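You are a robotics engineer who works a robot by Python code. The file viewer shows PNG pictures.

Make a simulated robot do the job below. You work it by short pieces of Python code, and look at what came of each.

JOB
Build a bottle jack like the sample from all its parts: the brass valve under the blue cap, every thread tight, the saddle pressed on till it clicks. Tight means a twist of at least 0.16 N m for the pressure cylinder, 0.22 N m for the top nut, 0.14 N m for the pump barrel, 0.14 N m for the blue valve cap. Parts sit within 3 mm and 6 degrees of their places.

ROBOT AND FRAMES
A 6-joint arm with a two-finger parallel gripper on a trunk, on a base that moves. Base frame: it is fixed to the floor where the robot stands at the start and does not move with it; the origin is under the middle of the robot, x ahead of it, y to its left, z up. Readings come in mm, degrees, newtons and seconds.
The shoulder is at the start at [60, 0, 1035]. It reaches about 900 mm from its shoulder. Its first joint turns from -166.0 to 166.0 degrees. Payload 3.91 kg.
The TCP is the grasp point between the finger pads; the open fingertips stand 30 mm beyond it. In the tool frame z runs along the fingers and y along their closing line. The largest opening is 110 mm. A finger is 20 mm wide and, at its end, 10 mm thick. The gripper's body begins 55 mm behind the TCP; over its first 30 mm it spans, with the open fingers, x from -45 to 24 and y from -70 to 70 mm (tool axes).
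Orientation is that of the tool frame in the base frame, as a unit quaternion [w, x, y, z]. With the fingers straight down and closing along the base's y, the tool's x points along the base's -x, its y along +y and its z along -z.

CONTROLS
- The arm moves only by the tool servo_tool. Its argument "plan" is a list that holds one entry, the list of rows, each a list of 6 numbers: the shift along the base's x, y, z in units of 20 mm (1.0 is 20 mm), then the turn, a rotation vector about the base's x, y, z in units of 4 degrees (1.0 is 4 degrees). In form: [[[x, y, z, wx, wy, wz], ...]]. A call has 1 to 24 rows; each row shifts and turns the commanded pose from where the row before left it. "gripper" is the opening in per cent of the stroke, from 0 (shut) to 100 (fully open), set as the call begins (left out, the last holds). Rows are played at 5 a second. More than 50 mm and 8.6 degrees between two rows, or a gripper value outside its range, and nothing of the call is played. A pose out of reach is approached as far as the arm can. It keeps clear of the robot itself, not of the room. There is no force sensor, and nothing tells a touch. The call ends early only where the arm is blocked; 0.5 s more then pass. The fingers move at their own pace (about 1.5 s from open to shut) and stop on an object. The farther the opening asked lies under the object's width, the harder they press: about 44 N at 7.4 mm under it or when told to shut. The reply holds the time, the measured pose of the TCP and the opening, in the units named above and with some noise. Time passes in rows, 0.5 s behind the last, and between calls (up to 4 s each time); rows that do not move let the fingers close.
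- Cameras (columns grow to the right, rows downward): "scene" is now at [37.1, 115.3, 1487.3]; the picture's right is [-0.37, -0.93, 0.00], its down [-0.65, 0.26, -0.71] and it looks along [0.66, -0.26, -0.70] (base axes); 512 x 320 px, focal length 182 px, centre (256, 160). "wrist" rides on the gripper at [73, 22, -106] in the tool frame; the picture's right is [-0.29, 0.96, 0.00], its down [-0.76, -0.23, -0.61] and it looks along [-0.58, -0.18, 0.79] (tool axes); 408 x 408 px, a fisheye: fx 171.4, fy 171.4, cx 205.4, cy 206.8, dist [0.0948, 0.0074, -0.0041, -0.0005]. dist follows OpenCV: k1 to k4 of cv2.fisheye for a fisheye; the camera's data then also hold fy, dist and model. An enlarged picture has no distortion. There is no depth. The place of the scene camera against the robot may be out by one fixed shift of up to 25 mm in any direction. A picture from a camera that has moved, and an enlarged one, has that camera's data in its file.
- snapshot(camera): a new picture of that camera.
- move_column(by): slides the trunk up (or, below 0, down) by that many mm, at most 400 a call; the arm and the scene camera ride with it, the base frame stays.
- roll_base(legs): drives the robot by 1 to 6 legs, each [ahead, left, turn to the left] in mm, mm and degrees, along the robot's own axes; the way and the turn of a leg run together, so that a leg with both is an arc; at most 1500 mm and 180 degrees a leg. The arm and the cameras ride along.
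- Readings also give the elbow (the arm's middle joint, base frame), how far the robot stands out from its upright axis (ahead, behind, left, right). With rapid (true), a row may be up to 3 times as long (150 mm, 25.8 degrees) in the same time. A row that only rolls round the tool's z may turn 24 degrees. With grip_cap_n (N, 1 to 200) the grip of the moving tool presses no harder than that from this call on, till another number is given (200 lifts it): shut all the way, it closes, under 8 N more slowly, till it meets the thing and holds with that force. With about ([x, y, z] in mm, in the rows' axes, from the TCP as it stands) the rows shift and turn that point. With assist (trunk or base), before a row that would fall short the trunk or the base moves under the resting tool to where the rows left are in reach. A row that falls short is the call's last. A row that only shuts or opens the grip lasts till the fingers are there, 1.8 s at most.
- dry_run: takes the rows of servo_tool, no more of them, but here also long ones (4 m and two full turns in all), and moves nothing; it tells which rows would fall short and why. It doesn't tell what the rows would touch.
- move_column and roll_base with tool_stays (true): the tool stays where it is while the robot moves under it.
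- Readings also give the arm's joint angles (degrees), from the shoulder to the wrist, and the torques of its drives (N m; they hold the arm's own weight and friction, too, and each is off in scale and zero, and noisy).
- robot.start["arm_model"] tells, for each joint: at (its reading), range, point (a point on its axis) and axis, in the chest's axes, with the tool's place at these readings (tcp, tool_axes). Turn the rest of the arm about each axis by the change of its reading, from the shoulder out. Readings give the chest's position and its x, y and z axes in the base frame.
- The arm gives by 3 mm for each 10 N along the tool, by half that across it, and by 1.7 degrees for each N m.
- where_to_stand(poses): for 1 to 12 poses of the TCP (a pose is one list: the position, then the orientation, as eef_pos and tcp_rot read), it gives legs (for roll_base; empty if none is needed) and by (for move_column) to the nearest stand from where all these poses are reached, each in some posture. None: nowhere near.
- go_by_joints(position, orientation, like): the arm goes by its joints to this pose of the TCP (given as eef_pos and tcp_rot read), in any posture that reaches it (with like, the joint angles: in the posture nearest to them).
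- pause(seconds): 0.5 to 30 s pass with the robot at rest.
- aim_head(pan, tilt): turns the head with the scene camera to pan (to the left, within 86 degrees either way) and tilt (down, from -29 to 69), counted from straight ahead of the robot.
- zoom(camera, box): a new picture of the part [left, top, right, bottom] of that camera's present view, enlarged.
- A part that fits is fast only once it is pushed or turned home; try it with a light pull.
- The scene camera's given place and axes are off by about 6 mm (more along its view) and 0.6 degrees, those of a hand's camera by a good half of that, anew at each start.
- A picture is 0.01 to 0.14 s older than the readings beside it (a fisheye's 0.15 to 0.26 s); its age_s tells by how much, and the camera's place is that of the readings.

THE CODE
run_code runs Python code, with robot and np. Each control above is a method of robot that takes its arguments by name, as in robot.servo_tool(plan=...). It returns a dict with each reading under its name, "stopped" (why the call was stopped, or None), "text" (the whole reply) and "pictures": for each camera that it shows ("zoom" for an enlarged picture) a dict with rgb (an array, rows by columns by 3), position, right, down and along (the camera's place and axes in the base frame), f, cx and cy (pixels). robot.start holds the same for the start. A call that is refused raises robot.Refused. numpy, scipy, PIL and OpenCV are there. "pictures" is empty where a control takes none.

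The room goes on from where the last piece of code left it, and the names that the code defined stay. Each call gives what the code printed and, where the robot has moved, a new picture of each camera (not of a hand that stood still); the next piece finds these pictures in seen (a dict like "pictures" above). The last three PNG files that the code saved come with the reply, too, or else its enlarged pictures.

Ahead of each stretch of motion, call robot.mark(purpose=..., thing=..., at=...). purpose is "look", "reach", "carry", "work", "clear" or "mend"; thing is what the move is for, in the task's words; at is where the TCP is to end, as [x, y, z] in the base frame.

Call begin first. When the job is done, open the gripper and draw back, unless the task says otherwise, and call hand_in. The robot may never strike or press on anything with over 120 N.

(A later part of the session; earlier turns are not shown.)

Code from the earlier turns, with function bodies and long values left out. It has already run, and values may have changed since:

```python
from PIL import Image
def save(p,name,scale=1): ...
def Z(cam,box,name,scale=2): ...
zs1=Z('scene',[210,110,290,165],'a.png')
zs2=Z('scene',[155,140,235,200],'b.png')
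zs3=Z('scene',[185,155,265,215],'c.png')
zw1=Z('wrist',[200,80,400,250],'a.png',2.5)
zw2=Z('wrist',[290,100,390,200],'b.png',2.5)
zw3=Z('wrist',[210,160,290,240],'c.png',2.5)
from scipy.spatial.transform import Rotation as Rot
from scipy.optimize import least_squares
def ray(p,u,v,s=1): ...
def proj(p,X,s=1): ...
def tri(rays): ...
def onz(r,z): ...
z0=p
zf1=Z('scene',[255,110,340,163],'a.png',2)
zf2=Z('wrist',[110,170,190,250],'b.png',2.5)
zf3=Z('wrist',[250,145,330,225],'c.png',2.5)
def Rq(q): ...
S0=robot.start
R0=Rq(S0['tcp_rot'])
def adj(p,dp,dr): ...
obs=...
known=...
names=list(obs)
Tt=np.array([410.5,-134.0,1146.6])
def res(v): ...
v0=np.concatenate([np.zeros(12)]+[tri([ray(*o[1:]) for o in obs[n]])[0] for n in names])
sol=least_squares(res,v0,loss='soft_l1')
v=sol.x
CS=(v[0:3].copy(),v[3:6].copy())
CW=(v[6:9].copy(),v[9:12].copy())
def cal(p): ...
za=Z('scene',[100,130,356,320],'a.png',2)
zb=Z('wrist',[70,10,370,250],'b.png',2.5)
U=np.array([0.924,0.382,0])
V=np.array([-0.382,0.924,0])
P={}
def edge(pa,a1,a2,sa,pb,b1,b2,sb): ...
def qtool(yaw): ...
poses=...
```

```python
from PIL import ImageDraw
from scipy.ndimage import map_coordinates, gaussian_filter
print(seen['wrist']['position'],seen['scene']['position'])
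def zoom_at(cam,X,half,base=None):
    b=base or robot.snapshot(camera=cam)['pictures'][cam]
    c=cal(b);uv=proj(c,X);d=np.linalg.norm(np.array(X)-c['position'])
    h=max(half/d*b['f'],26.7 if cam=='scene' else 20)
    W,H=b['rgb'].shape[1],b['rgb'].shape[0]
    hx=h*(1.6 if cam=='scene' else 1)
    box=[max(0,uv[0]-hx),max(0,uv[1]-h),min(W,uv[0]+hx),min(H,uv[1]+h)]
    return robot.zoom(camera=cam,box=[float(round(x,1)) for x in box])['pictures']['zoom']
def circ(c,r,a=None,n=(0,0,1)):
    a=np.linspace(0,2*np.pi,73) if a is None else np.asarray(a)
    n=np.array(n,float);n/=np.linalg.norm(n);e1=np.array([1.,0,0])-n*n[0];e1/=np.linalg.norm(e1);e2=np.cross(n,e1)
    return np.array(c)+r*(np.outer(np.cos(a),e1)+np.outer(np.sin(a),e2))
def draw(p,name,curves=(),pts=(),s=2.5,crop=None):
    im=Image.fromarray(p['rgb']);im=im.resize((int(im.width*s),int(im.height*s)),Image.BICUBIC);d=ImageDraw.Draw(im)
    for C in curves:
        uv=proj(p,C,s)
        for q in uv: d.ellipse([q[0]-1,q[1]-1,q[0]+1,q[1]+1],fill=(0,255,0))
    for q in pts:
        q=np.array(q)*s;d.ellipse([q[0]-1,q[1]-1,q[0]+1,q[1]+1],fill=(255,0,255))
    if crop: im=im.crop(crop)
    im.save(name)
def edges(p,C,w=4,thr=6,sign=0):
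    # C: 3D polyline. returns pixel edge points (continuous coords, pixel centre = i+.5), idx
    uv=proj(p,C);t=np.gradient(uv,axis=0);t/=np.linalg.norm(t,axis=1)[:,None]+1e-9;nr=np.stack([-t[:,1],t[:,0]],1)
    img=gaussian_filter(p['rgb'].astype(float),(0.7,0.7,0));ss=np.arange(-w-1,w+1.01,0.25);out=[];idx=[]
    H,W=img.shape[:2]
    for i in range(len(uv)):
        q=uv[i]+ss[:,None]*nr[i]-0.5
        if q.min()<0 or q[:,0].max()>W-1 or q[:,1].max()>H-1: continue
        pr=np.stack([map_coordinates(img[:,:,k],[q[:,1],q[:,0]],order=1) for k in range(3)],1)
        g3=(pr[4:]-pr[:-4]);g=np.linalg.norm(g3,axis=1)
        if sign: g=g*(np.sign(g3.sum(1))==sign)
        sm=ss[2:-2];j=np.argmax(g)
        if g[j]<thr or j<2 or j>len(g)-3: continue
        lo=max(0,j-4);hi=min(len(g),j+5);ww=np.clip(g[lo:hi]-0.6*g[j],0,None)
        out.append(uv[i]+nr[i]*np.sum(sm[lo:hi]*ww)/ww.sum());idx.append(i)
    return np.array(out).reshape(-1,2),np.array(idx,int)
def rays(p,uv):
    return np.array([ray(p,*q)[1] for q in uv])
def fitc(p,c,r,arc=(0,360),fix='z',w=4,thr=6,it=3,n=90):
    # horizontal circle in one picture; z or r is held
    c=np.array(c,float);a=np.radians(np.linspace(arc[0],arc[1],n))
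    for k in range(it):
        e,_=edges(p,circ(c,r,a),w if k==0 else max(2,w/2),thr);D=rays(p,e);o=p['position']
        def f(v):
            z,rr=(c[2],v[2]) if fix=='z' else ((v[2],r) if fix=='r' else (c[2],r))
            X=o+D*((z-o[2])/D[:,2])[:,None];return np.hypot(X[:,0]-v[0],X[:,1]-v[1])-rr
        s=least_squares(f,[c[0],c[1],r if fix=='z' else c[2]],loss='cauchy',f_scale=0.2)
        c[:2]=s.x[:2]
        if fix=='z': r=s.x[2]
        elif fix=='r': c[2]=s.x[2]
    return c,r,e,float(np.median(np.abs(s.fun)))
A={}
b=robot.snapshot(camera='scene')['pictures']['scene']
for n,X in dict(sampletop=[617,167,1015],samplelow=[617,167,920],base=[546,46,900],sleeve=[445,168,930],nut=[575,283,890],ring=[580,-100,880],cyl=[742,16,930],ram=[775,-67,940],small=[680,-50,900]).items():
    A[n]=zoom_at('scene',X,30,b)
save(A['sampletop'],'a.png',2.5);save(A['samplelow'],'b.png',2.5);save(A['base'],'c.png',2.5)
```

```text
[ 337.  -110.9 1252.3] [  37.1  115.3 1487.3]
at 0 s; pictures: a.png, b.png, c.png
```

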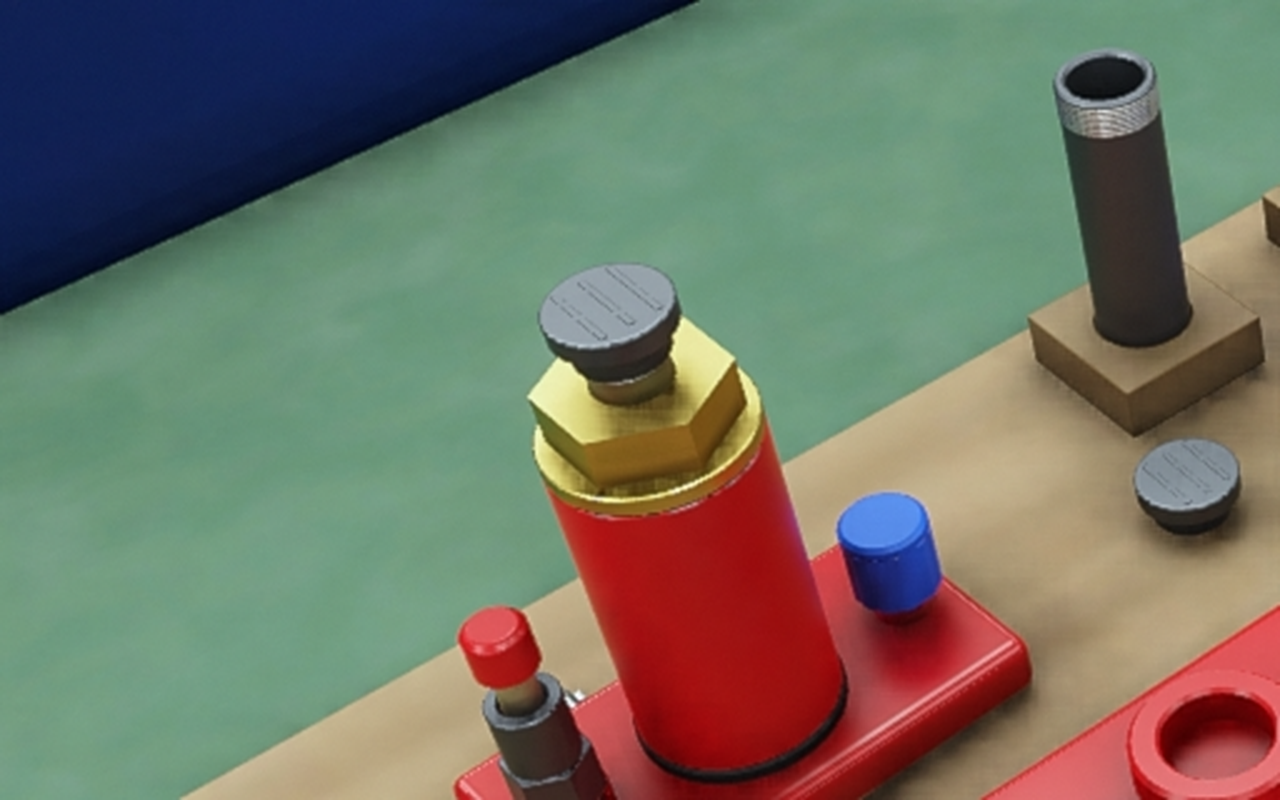

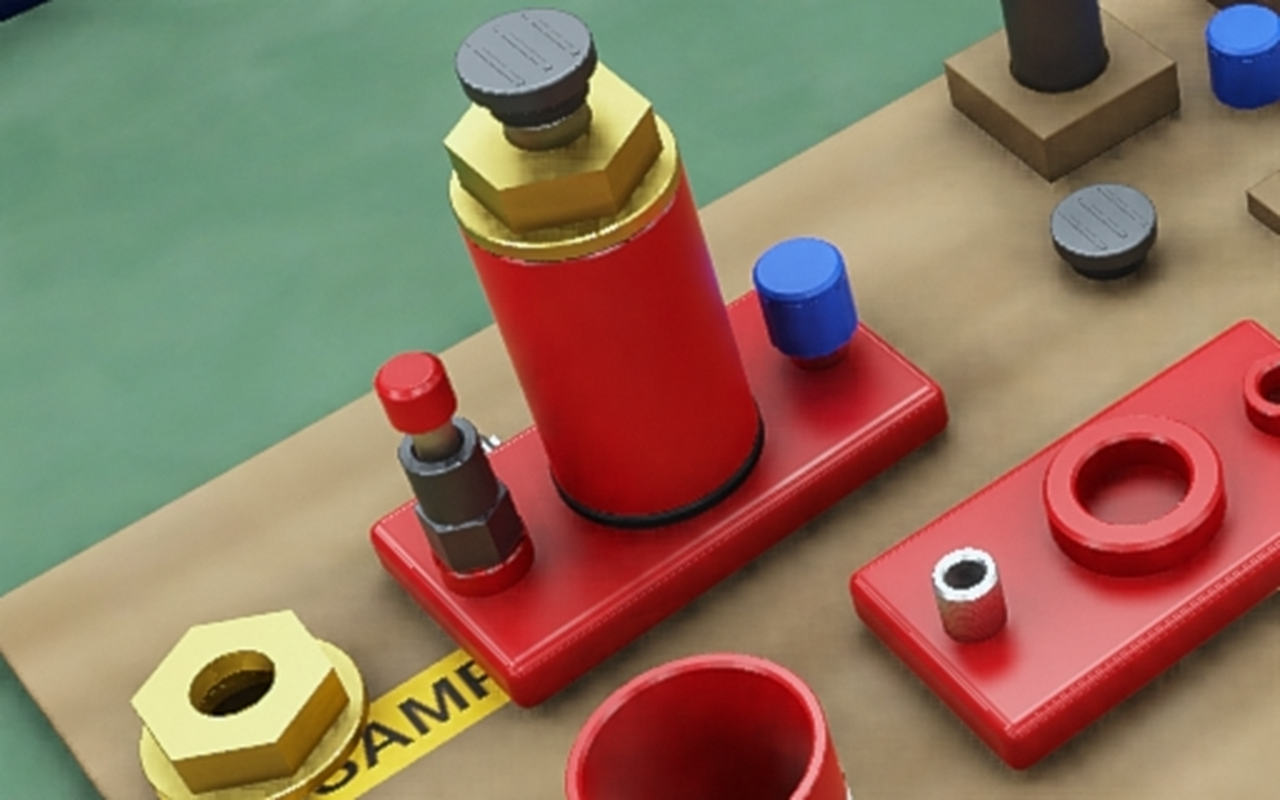

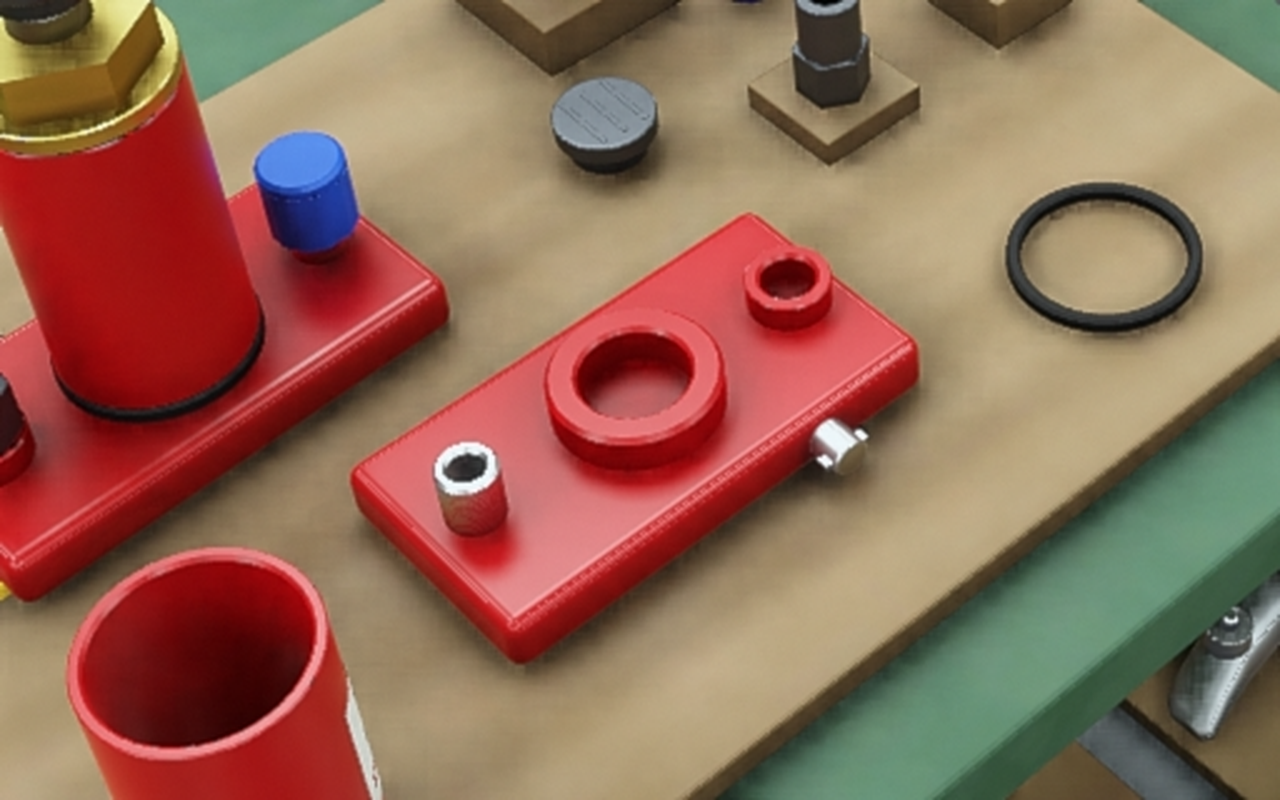

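```python
LOG=[]
def show(r):
    print({k:r[k] for k in ('stopped','t','eef_pos','tcp_rot','gripper_width','joint angles','joint torques','robot x, y, heading','chest position') if k in r})
    LOG.append(r);return r
robot.mark(purpose='reach',thing='brass valve',at=[526,-285,1147])
r=show(robot.roll_base(legs=[[115,-150,0]]))
print(r['text'])
print(r['pictures'].keys())
```

```text
{'stopped': None, 't': 1.8, 'eef_pos': [524.6, -284.5, 1145.8], 'tcp_rot': [0.0, -0.001, 1.0, 0.0], 'gripper_width': 110.0, 'joint angles': [21.0, 11.2, 0.0, 81.6, 0.0, 87.2, -21.0], 'joint torques': [1.55, -8.08, -0.08, -8.1, 0.11, 0.05, 0.01], 'robot x, y, heading': [112.7, -150.0, -0.0], 'chest position': [112.8, -151.0, 1035.0]}
t: 1.8
eef_pos: [524.6, -284.5, 1145.8]
tcp_rot: [0.0, -0.001, 1.0, 0.0]
gripper_width: 110.0
joint angles: [21.0, 11.2, 0.0, 81.6, 0.0, 87.2, -21.0]
joint torques: [1.55, -8.08, -0.08, -8.1, 0.11, 0.05, 0.01]
elbow: [212.0, -164.7, 1396.7]
trunk travel left (down, up): [-475.0, 115.0]
robot x, y, heading: [112.7, -150.0, -0.0]
stands out: [461.0, 296.0, 296.0, 296.0]
chest position: [112.8, -151.0, 1035.0]
chest axes: [[1.0, 0.0013, -0.0004], [-0.0013, 1.0, -0.0001], [0.0004, 0.0001, 1.0]]
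head pan, tilt: [-21.4, 44.5]
dict_keys([])
at 2 s; pictures: scene, wrist
```

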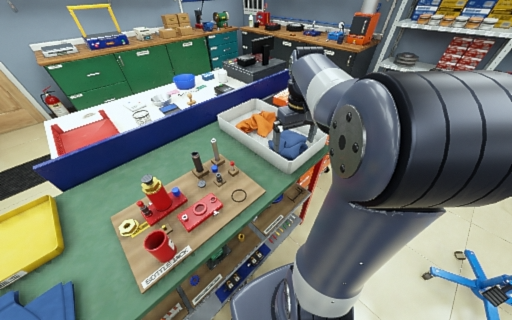

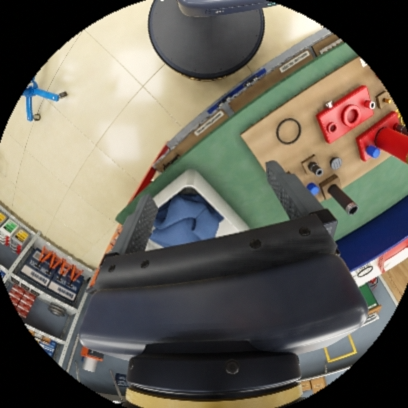

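```python
for k in seen: print(k,seen[k]['position'],np.round(seen[k]['right'],4).tolist(),np.round(seen[k]['along'],4).tolist())
B={}
b=robot.snapshot(camera='scene')['pictures']['scene'];print(b['position'])
for n,X in dict(sampletop=[617,167,1015],samplelow=[617,167,920],base=[546,46,900],sleeve=[465,168,920],nut=[575,283,890],ring=[580,-100,880],cyl=[742,16,930],ram=[775,-67,940],small=[680,-50,900]).items():
    B[n]=zoom_at('scene',X,30,b)
save(B['sleeve'],'a.png',2.5);save(B['base'],'b.png',2.5);save(B['cyl'],'c.png',2.5)
```

```text
scene [ 149.8  -35.1 1487.3] [-0.364, -0.9314, 0.0003] [0.6639, -0.2597, -0.7013]
wrist [ 451.  -261.8 1252.6] [0.2897, 0.9572, 0.0009] [0.5812, -0.1751, -0.7947]
[ 149.8  -35.1 1487.3]
at 2 s; pictures: a.png, b.png, c.png
```

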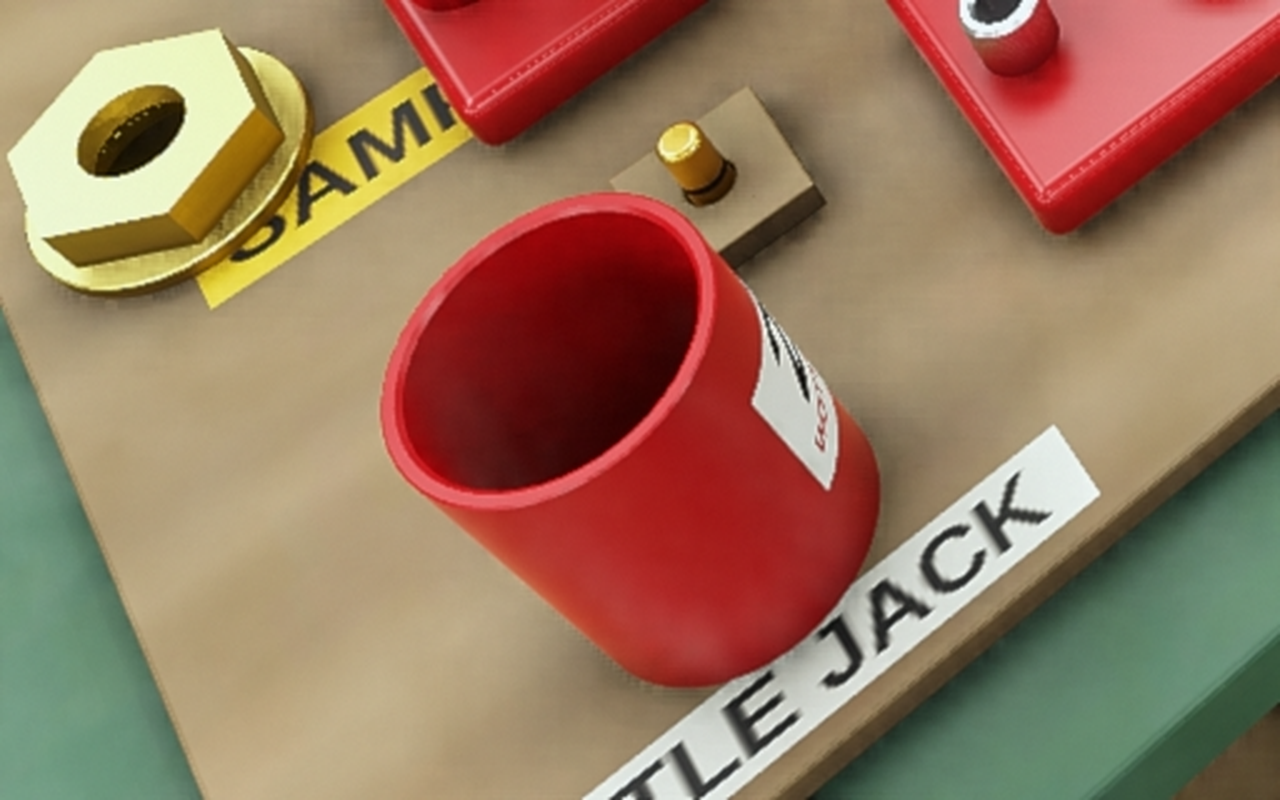

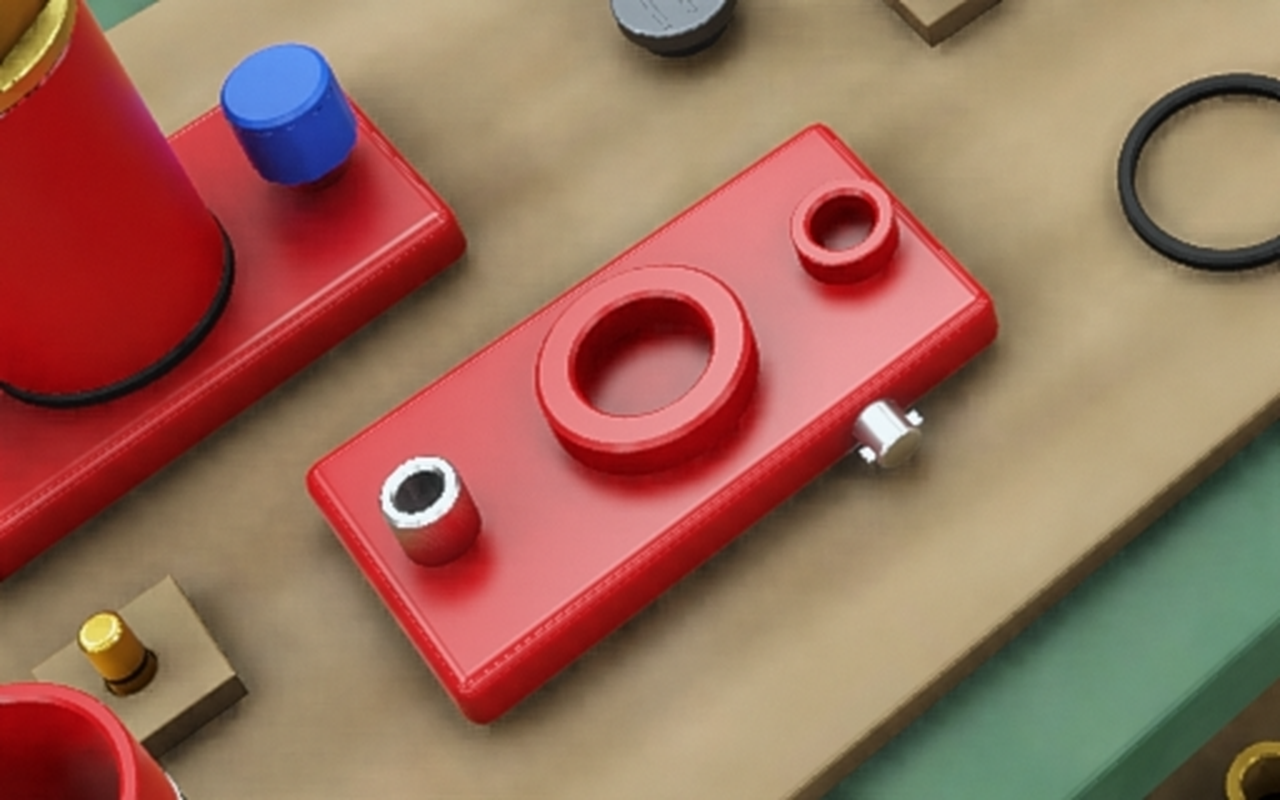

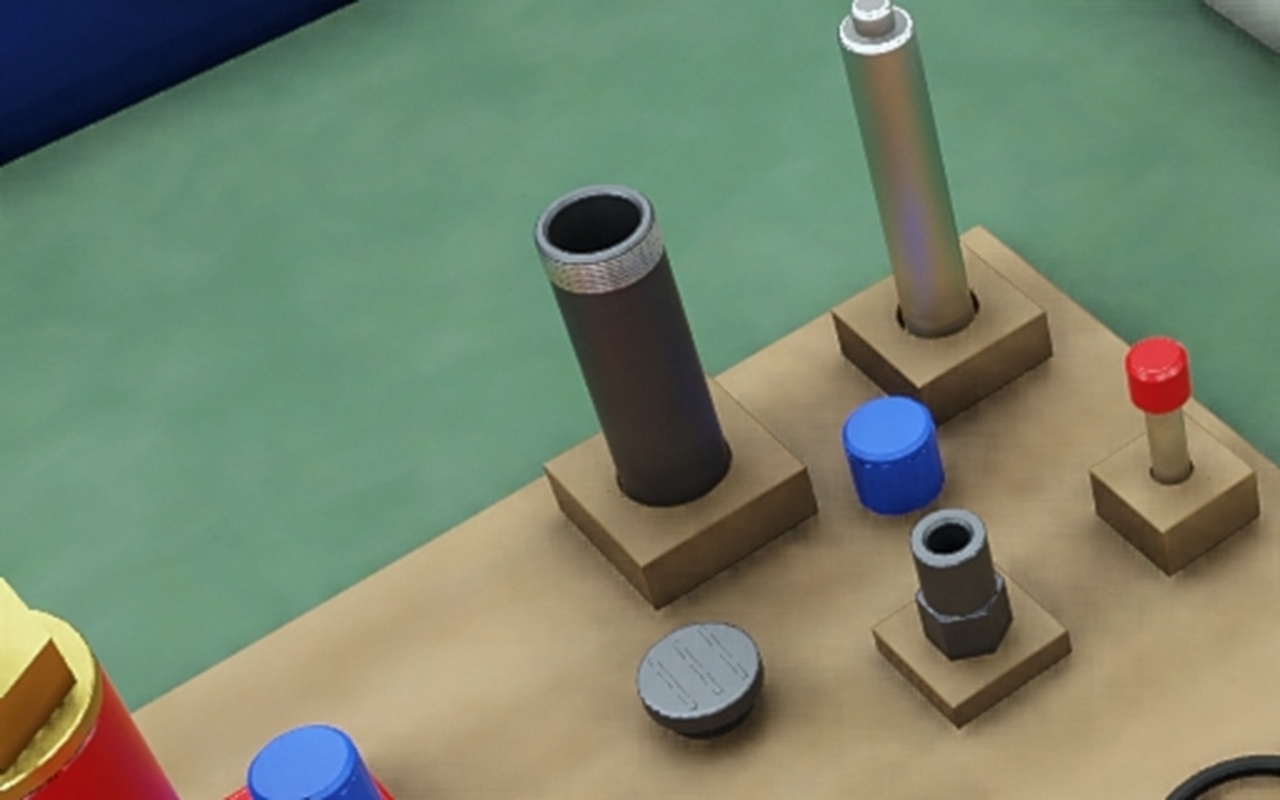

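```python
def Rc(p): return np.stack([p['right'],p['down'],p['along']],1)
w0=S0['pictures']['wrist']
CWc=np.concatenate([Rc(w0).T@CW[0],Rc(w0).T@CW[1]]);CSv=np.concatenate(CS)
def calw(p,v):
    Rm=Rc(p);return adj(p,Rm@v[:3],Rm@v[3:])
def iswrist(p): return p['rgb'].shape[0]==408
def cal(p):
    return calw(p,CWc) if iswrist(p) else adj(p,CSv[:3],CSv[3:])
PAIRS=[(S0,w0),(LOG[-1],seen['wrist'])]
W2={}
b=robot.snapshot(camera='wrist')['pictures']['wrist']
for n,(X,h) in dict(base=([546,46,900],60),ring=([564,-101,880],45),small=([700,-20,920],70)).items():
    W2[n]=zoom_at('wrist',X,h,b);print(W2[n]['f'])
save(W2['base'],'a.png',2.5);save(W2['ring'],'b.png',2.5);save(W2['small'],'c.png',2.5)
```

```text
651.1
1217.6
884.9
at 2 s; pictures: a.png, b.png, c.png
```

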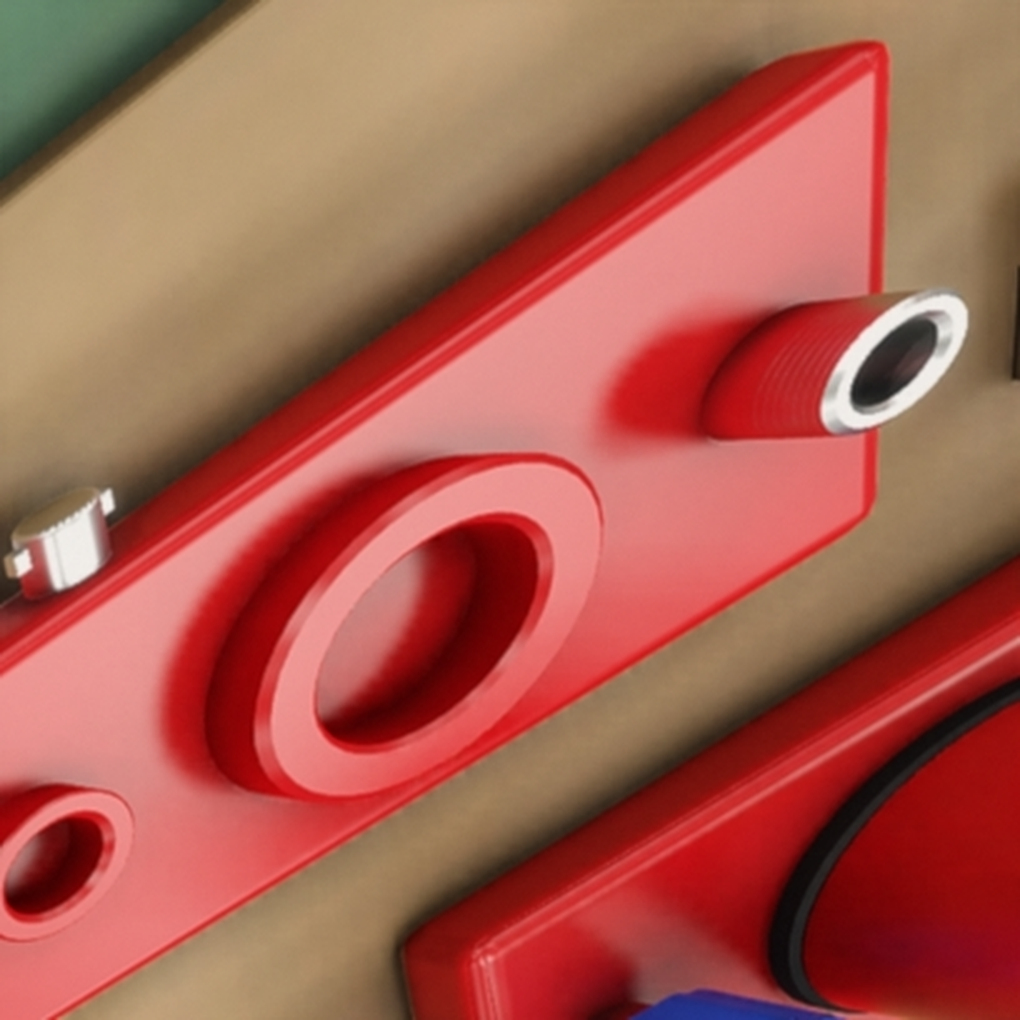

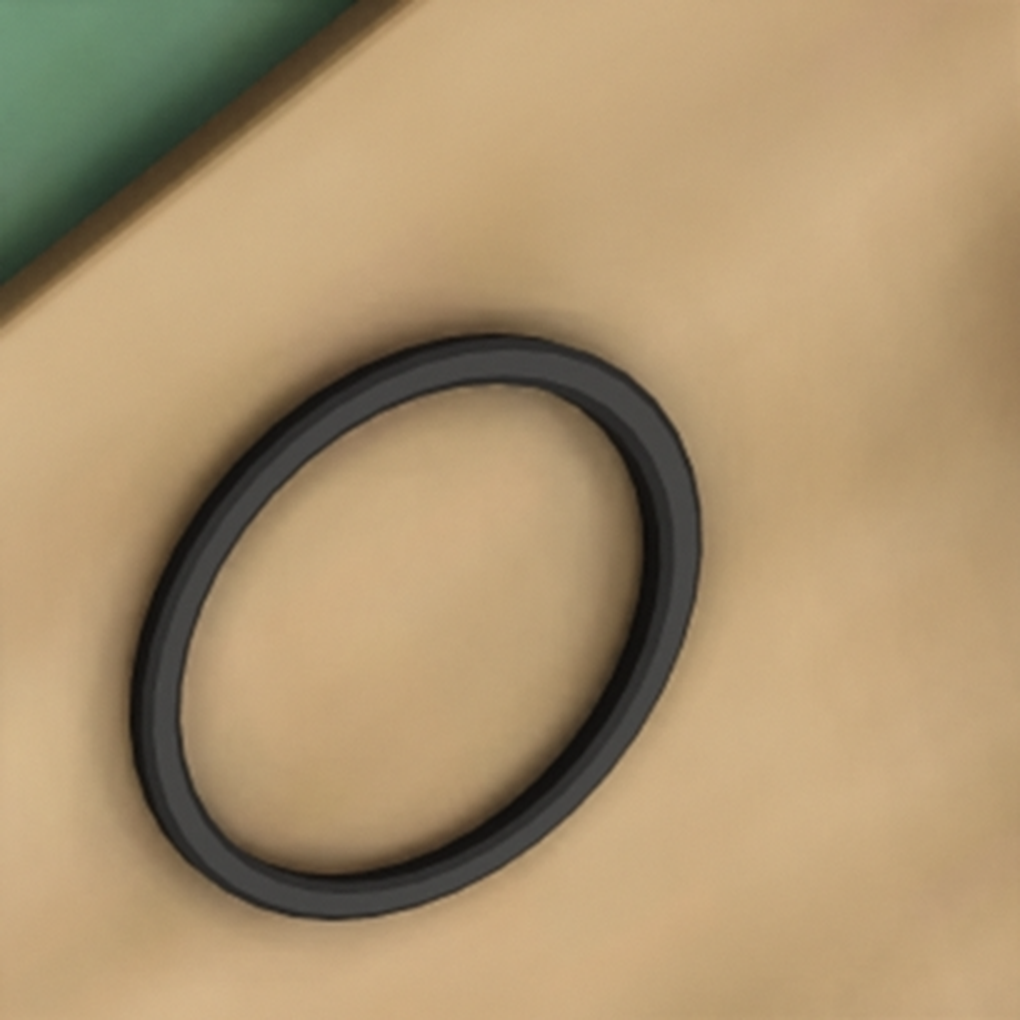

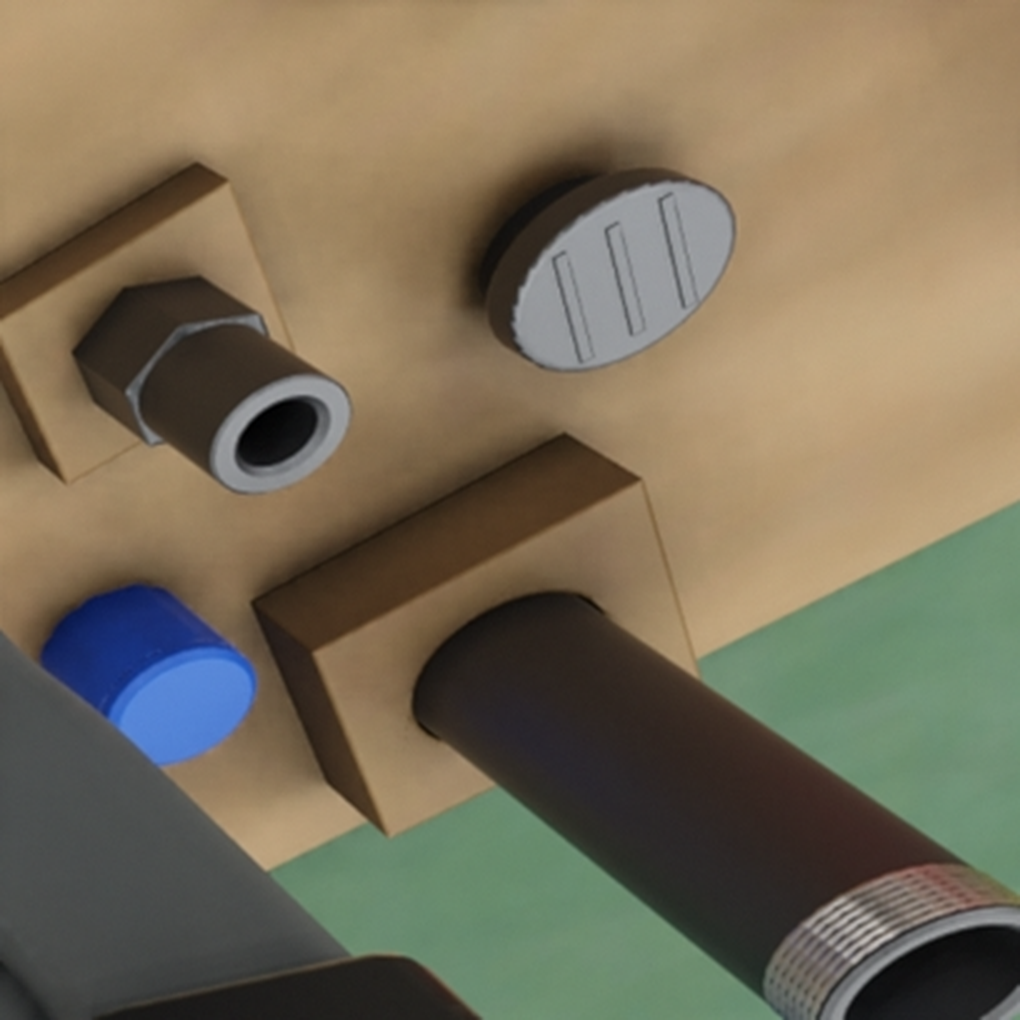

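```python
OBS={}
def ob(n,p,u,v,s=2.5): OBS.setdefault(n,[]).append((p,u/s,v/s))
for n in ['nearleft','farleft','nearright','nut top','sleeve top','s plunger','s saddle','s cap','stud','ring','barreltop','boss']:
    for c,p,u,vv,s in obs[n]: ob(n,p,u,vv,s)
ob('stud',A['base'],467,467);ob('stud',B['base'],420,492);ob('stud',W2['base'],893,362)
ob('boss',A['base'],635,376);ob('boss',B['base'],642,357);ob('boss',W2['base'],431,630)
ob('pboss',A['base'],788,277);ob('pboss',B['base'],843,221);ob('pboss',W2['base'],60,866)
ob('ring',A['base'],1104,254);ob('ring',W2['ring'],425,630)
ob('barreltop',B['cyl'],948,538);ob('barreltop',W2['small'],280,432)
ob('nut top',B['sleeve'],132,131);ob('sleeve top',B['sleeve'],551,348);ob('s cap',B['base'],275,84)
ob('saddle',A['base'],604,114);ob('saddle',B['cyl'],699,671);ob('saddle',W2['small'],624,275)
ob('cap',zs1,383,402,2);ob('cap',B['cyl'],889,426);ob('cap',W2['small'],185,708)
ob('cyltop',A['sampletop'],1105,77);ob('cyltop',B['cyl'],595,222)
ob('valve',B['base'],102,632);ob('valve',zw2,364,627)
ob('plunger',zs1,577,344,2);ob('plunger',B['cyl'],1157,357)
ob('ramtop',zs1,384,104,2);ob('ramtop',B['cyl'],872,5)
ob('bNL',B['cyl'],958,709);ob('bNL',A['base'],829,145);ob('bNL',W2['small'],229,181)
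ob('bNLb',B['cyl'],960,726);ob('bNLb',A['base'],829,163);ob('bNLb',W2['small'],197,163);ob('bNLb',zw3,642,545)
ob('bFL',B['cyl'],873,631);ob('bFL',A['base'],749,87);ob('bFL',zw3,731,667)
ob('bNR',B['cyl'],1069,633);ob('bNR',A['base'],919,86);ob('bNR',zw3,503,651)
ob('bFR',W2['small'],66,484);ob('bFR',zw3,586,746)
ob('cNL',B['cyl'],647,566);ob('cNL',A['sampletop'],1130,391);ob('cNL',W2['small'],641,479)
ob('cNLb',B['cyl'],658,608);ob('cNLb',A['sampletop'],1135,435);ob('cNLb',W2['small'],565,434)
ob('cNR',B['cyl'],807,468);ob('cNR',A['sampletop'],1259,316);ob('cNR',W2['small'],314,651)
ob('cNRb',B['cyl'],818,510);ob('cNRb',A['sampletop'],1265,358);ob('cNRb',W2['small'],253,602)
ob('vNR',B['base'],236,673);ob('vNR',zw2,276,609)
ob('vFR',B['base'],169,575);ob('vFR',zw2,293,669)
# tool frame from the given wrist camera pose
def tool_in_cam():
    ts=[];Rs=[]
    for r,w in PAIRS:
        Rm=Rc(w);ts.append(Rm.T@(np.array(r['eef_pos'])-w['position']));Rs.append(Rm.T@Rq(r['tcp_rot']))
    return np.mean(ts,0),Rot.from_matrix(Rs).mean().as_matrix(),np.std(ts,0)
def toolpose(w):
    Rm=Rot.from_matrix(Rc(w)).as_matrix();return w['position']+Rm@TC,Rm@RC
TC,RC,sd=tool_in_cam();print(-RC.T@TC,sd)
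TC=-RC@np.array([73.2,22.3,-106.0])
KNOWN=[]
for X,oo in known:
    for c,p,u,vv,s in oo: KNOWN.append((np.array(X,float),w0,p,u/s,vv/s))
def bundle(verbose=True):
    global CWc,CSv,PT
    names=[n for n in OBS if len(OBS[n])>1]
    def res(v):
        cache={}
        def cp(p):
            if id(p) not in cache: cache[id(p)]=calw(p,v[6:12]) if iswrist(p) else adj(p,v[:3],v[3:6])
            return cache[id(p)]
        r=list(v[0:3]/15)+list(v[3:6]/0.5)+list(v[6:9]/3)+list(v[9:12]/0.3)
        def e(X,p,u,vv):
            q=cp(p);o,d=ray(q,u,vv);dd=np.linalg.norm(X-o)
            ee=(X-o)-d*dd;a=np.cross(d,[0,0,1.]);a/=np.linalg.norm(a);bb=np.cross(d,a)
            sg=np.hypot(0.15,dd*0.8/p['f'])
            return [ee@a/sg,ee@bb/sg]
        for i,n in enumerate(names):
            for o in OBS[n]: r+=e(v[12+3*i:15+3*i],*o)
        for X,w,p,u,vv in KNOWN:
            T,Rm=toolpose(w);r+=e(T+Rm@X,p,u,vv)
        return np.array(r)
    v0=np.concatenate([CSv,CWc]+[tri([ray(cal(p),u,vv) for p,u,vv in OBS[n]])[0] for n in names])
    s=least_squares(res,v0,loss='soft_l1');v=s.x
    CSv=v[:6].copy();CWc=v[6:12].copy();PT={n:v[12+3*i:15+3*i] for i,n in enumerate(names)}
    cov=np.linalg.inv(s.jac.T@s.jac);sd=np.sqrt(np.diag(cov))
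    print('scene',CSv,sd[:6],'\nwrist',CWc,sd[6:12],'rms',np.sqrt(np.mean(s.fun**2)))
    k=12
    for i,n in enumerate(names):
        m=2*len(OBS[n])
        if verbose is True or (verbose and n in verbose): print(n,PT[n],sd[12+3*i:15+3*i],np.round(np.hypot(s.fun[k:k+m:2],s.fun[k+1:k+m:2]),1))
        k+=m
    print('known',np.round(s.fun[k:],1))
bundle()
```

```text
[  73.88   23.52 -106.05] [0.6  0.75 0.29]
scene [ 3.15 12.54 -0.48  0.73 -0.1   0.7 ] [1.62 2.18 1.85 0.21 0.21 0.12] 
wrist [-2.25 -3.02 -1.82  0.25  0.06  0.07] [0.77 0.62 0.38 0.21 0.24 0.12] rms 0.5555125816746919
nearleft [363.05 247.16 866.41] [1.97 1.96 2.76] [0.4 0.4]
farleft [658.58 374.42 862.88] [3.25 2.36 3.72] [0.  0.1]
nearright [ 554.04 -206.82  867.91] [ 7.71  5.06 10.2 ] [0.7 1.1]
nut top [582.31 299.41 888.16] [2.37 1.9  3.03] [0.8 0.8 0.6]
sleeve top [448.57 177.12 967.6 ] [1.71 1.23 2.17] [0.1 1.6 0.7]
s plunger [601.52 229.23 963.41] [2.17 1.55 2.54] [0.2 0.4]
s saddle [ 626.34  177.4  1038.81] [3.54 1.35 3.19] [0.1 0.5]
s cap [650.23 126.13 921.02] [1.92 1.52 2.36] [0.1 1.3 1.2]
stud [532.83 105.35 904.72] [1.51 1.25 1.56] [1.7 1.6 0.5 0.8 1. ]
ring [573.82 -99.47 869.1 ] [1.22 1.19 1.18] [0.4 2.1 0.8 0.1]
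barreltop [674.04 -44.21 913.  ] [1.27 1.27 1.53] [0.3 0.5 0.3 0.3]
boss [554.45  53.19 897.41] [1.43 1.24 1.47] [1.  2.7 0.3 0.2 0.8]
pboss [577.75   0.26 894.63] [1.36 1.26 1.45] [0.1 0.7 0.7]
saddle [682.45  30.62 878.45] [1.51 1.49 1.81] [0.1 0.5 0.5]
cap [746.41 -38.02 888.51] [1.57 1.48 1.96] [0.9 0.3 0.7]
cyltop [760.98  24.42 980.37] [3.91 1.35 3.46] [0.1 0.1]
valve [529.05 178.44 895.1 ] [2.53 2.23 3.82] [0.2 0.6]
plunger [ 707.39 -115.    926.45] [4.16 1.51 4.08] [0.3 0.3]
ramtop [ 800.08  -63.95 1001.59] [4.84 1.38 3.83] [0.4 0.3]
bNL [647.49 -34.21 873.25] [1.42 1.42 1.64] [1.6 0.4 1. ]
bNLb [647.85 -34.02 864.28] [1.46 1.37 1.59] [0.5 0.8 0.4 0.2]
bFL [684.24 -18.14 872.3 ] [2.42 1.42 2.7 ] [0.5 0.4 0.9]
bNR [663.76 -70.56 872.02] [2.66 1.36 2.89] [1.1 0.5 0.4]
bFR [701.58 -54.4  871.28] [1.64 1.6  2.02] [0. 0.]
cNL [722.44  38.5  883.62] [1.58 1.55 1.97] [1.  0.4 0.4]
cNLb [723.49  39.47 863.16] [1.67 1.61 2.01] [0.2 0.3 0.1]
cNR [745.19 -11.83 882.22] [1.6  1.53 1.97] [0.9 0.2 0.4]
cNRb [745.31 -11.86 862.85] [1.7  1.59 2.04] [0.6 0.5 0.1]
vNR [520.57 156.45 874.33] [2.52 2.14 3.95] [0.2 0.5]
vFR [553.21 171.11 871.81] [2.8  2.28 4.14] [0.2 0.4]
known [-0.1 -0.2 -0.1  0.7 -0.3  0.8  0.3 -0.3  0.5 -1.8  0.2 -0.2 -0.3  0.2]
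at 2 s; pictures: none, as the robot has not moved
```

```python
def Ryaw(y): return Rot.from_euler('z',y,degrees=True).as_matrix()@np.diag([-1.,1,-1])
def yaw_of(Rm): return np.degrees(np.arctan2(-Rm[0,1],Rm[1,1]))
def wsnap(): return robot.snapshot(camera='wrist')['pictures']['wrist']
def here(w=None):
    w=w or wsnap();T,Rm=toolpose(w);y=yaw_of(Rm)
    tilt=Rot.from_matrix(Rm@Ryaw(y).T).as_rotvec(degrees=True)
    return T,y,tilt
YAW=0.0
def plan_rows(wps,vmax=45,wmax=8.0,blend=25,acc=18,tilt=None,start=None,vend=None):
    # wps: list of (x,y,z,yaw); corners are rounded, speed ramps up and down
    pts=np.array([start]+[list(w) for w in wps],float)
    k=vmax/wmax
    def dist(a,b): return max(np.linalg.norm((b-a)[:3]),abs((b-a)[3])*k)
    path=[pts[0]]
    for i in range(1,len(pts)-1):
        a,bq,c=pts[i-1],pts[i],pts[i+1];la,lc=dist(a,bq),dist(bq,c)
        bl=blend[i-1] if isinstance(blend,(list,tuple)) else blend
        d=min(bl,la/2 if i>1 else la*0.8,lc/2 if i<len(pts)-2 else lc*0.8)
        p0=bq+(a-bq)*d/la;p1=bq+(c-bq)*d/lc
        for t in np.linspace(0,1,9): path.append((1-t)**2*p0+2*t*(1-t)*bq+t*t*p1)
    path.append(pts[-1]);path=np.array(path)
    s=np.concatenate([[0],np.cumsum([dist(path[i],path[i+1])+1e-9 for i in range(len(path)-1)])]);L=s[-1]
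    n=1
    while True:
        i=np.arange(n);v=np.minimum(np.minimum(acc*(i+0.6),(vend or acc)*(n-i-0.4)),vmax)
        if v.sum()>=L: break
        n+=1
    ss=np.concatenate([[0],np.cumsum(v*L/v.sum())])
    Q=np.stack([np.interp(ss,s,path[:,j]) for j in range(4)],1);D=np.diff(Q,axis=0)
    rows=np.zeros((n,6));rows[:,:3]=D[:,:3]/20;rows[:,5]=D[:,3]/4
    if tilt is not None: rows[0,3:5]-=np.array(tilt[:2])/4
    return rows
def state(r=None,keep=True):
    global YAW,WL
    w=wsnap();WL=w;T,y,tilt=here(w);YAW=YAW+((y-YAW+180)%360-180)
    if r is not None:
        LOG.append(r)
        if keep: PAIRS.append((r,w))
        print('t',r['t'],'stop',r['stopped'],'eef',r['eef_pos'],'w',r['gripper_width'],'q',r['joint angles'],'tq',r['joint torques'],'chest z',r['chest position'][2])
    print('   TCP',T,'yaw %.2f'%YAW,'tilt',tilt[:2])
    return T,YAW,tilt
def play(rows,**kw):
    global YAW
    rows=np.array(rows,float);r=None
    for i in range(0,len(rows),24):
        r=robot.servo_tool(plan=[rows[i:i+24].round(5).tolist()],**kw);YAW+=rows[i:i+24,5].sum()*4
        if r['stopped']: print('STOPPED',r['text']);break
    return r
def go(wps,grip=None,level=True,cap=None,dry=False,**kw):
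    T,y,tilt=here();y=YAW+((y-YAW+180)%360-180)
    rows=plan_rows(wps,start=list(T)+[y],tilt=tilt if level else None,**kw)
    if dry:
        print(len(rows),robot.dry_run(plan=[rows[:24].round(5).tolist()])['text']);return
    a={}
    if grip is not None: a['gripper']=grip/1.1
    if cap is not None: a['grip_cap_n']=cap
    r=play(rows,**a);print('rows',len(rows));state(r);return r
state()
go([(528,150,1020,0),(528,177,985,0)],dry=True)
robot.mark(purpose='reach',thing='brass valve',at=[528,177,985])
r=go([(528,150,1020,0),(528,177,985,0)],grip=30)
print(r['pictures'].keys(),r['text'])
```

```text
TCP [ 524.15 -283.97 1146.54] yaw 0.03 tilt [0.05 0.03]
14 every row is in reach
rows 14
t 5.7 stop None eef [526.6, 176.9, 986.8] w 30.2 q [-42.6, 34.8, 0.0, 78.2, 0.0, 67.0, 42.6] tq [1.68, -14.87, 0.02, -6.94, 0.11, -0.04, 0.0] chest z 1034.3
   TCP [526.08 176.39 984.76] yaw 0.08 tilt [-0.06 -0.03]
dict_keys([]) t: 5.7
eef_pos: [526.6, 176.9, 986.8]
tcp_rot: [0.0, -0.001, 1.0, 0.0]
gripper_width: 30.2
joint angles: [-42.6, 34.8, 0.0, 78.2, 0.0, 67.0, 42.6]
joint torques: [1.68, -14.87, 0.02, -6.94, 0.11, -0.04, 0.0]
elbow: [305.7, -27.4, 1348.8]
joints allow a turn about the tool's z of: [130.0, -210.0]
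trunk travel left (down, up): [-475.0, 115.0]
robot x, y, heading: [112.7, -149.9, -0.0]
stands out: [469.0, 296.0, 383.0, 296.0]
chest position: [112.9, -148.2, 1034.3]
chest axes: [[1.0, 0.0014, -0.0005], [-0.0014, 1.0, -0.0012], [0.0005, 0.0012, 1.0]]
head pan, tilt: [-21.4, 44.5]
at 6 s; pictures: scene, wrist
```

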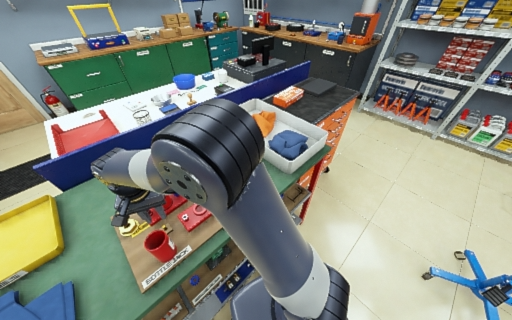

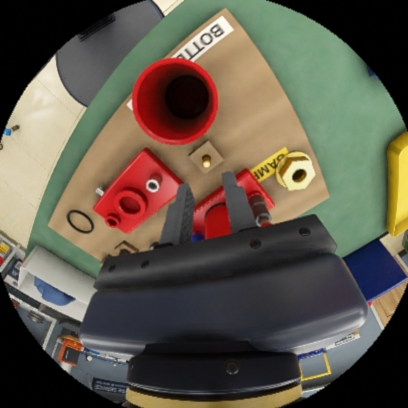

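```python
W3={};w3=WL
for n,(X,h) in dict(valve=([529,178,880],32),stud=([533,105,895],22),base=([565,28,890],55),ring=([574,-99,868],45),nut=([582,299,880],45),sleeve=([448,177,967],36)).items():
    W3[n]=zoom_at('wrist',X,h,w3);print(n,W3[n]['f'])
save(W3['valve'],'a.png',2.5);save(W3['stud'],'b.png',2.5);save(W3['base'],'c.png',2.5)
```

```text
valve 1344.0
stud 1522.0
base 873.5
ring 1140.1
nut 901.9
sleeve 464.0
at 6 s; pictures: a.png, b.png, c.png
```

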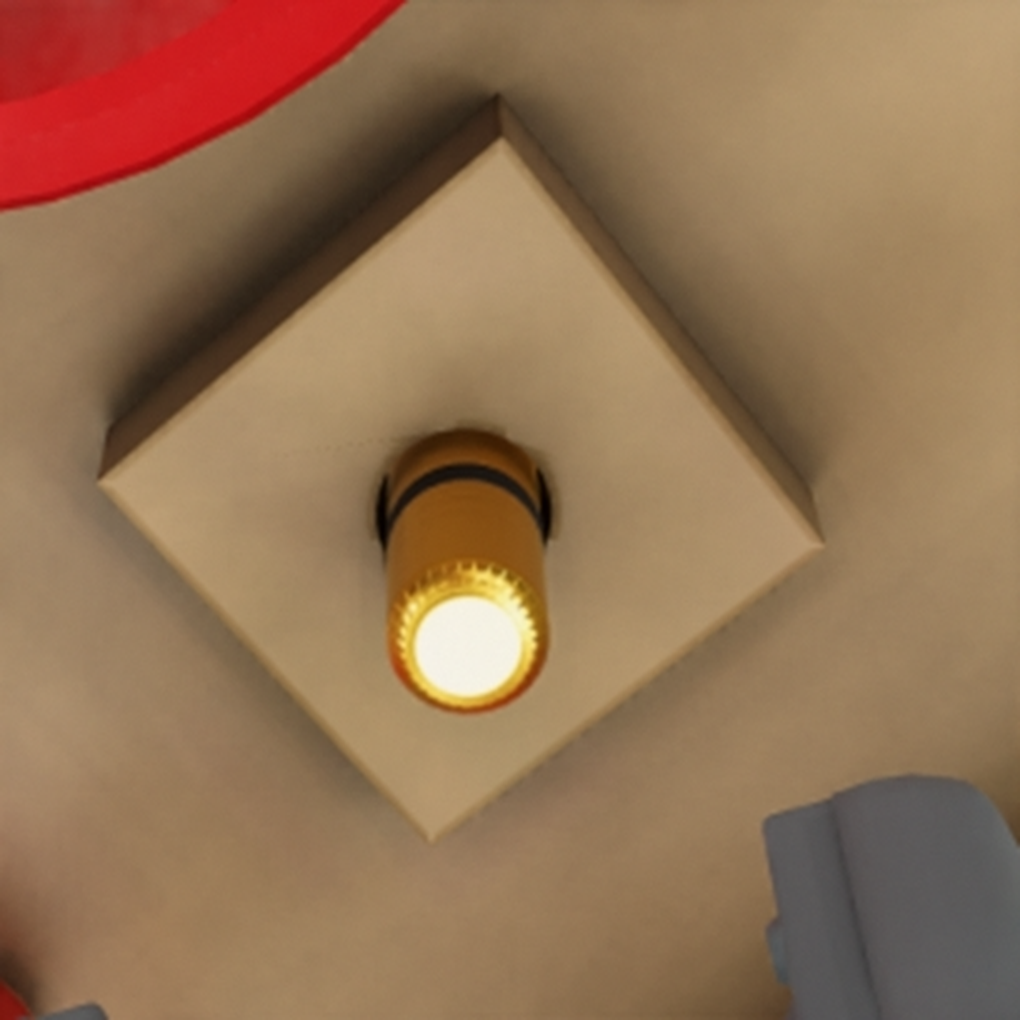

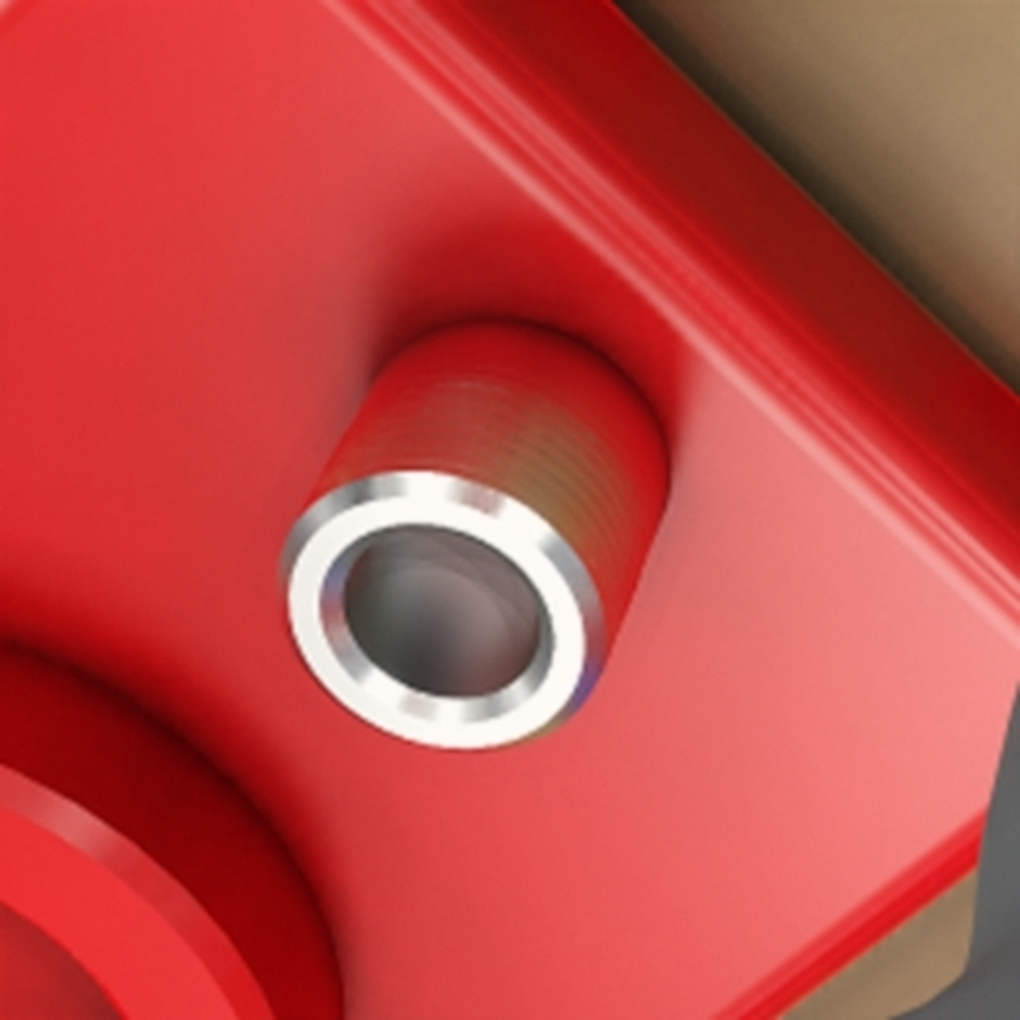

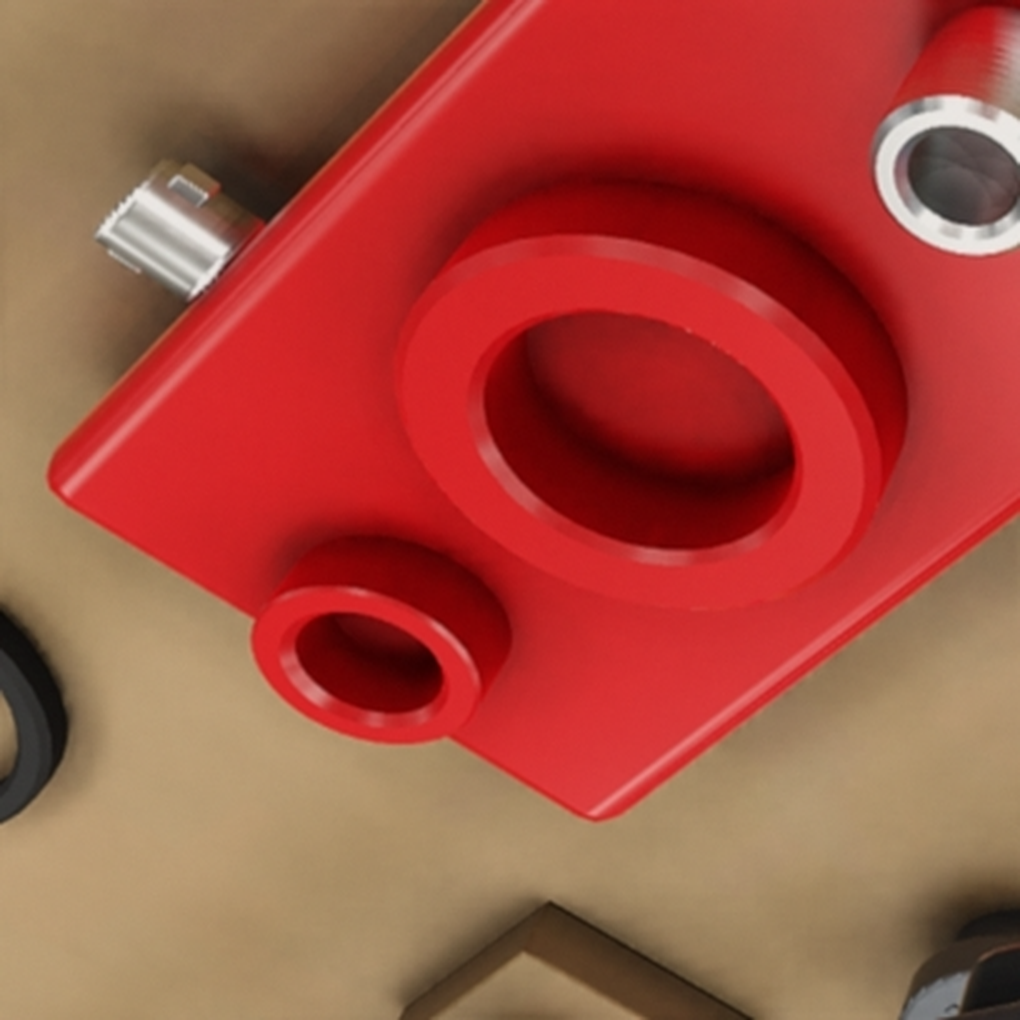

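```python
save(W3['ring'],'a.png',2.5);save(W3['nut'],'b.png',2.5);save(W3['sleeve'],'c.png',2.5)
```

```text
at 6 s; pictures: a.png, b.png, c.png
```

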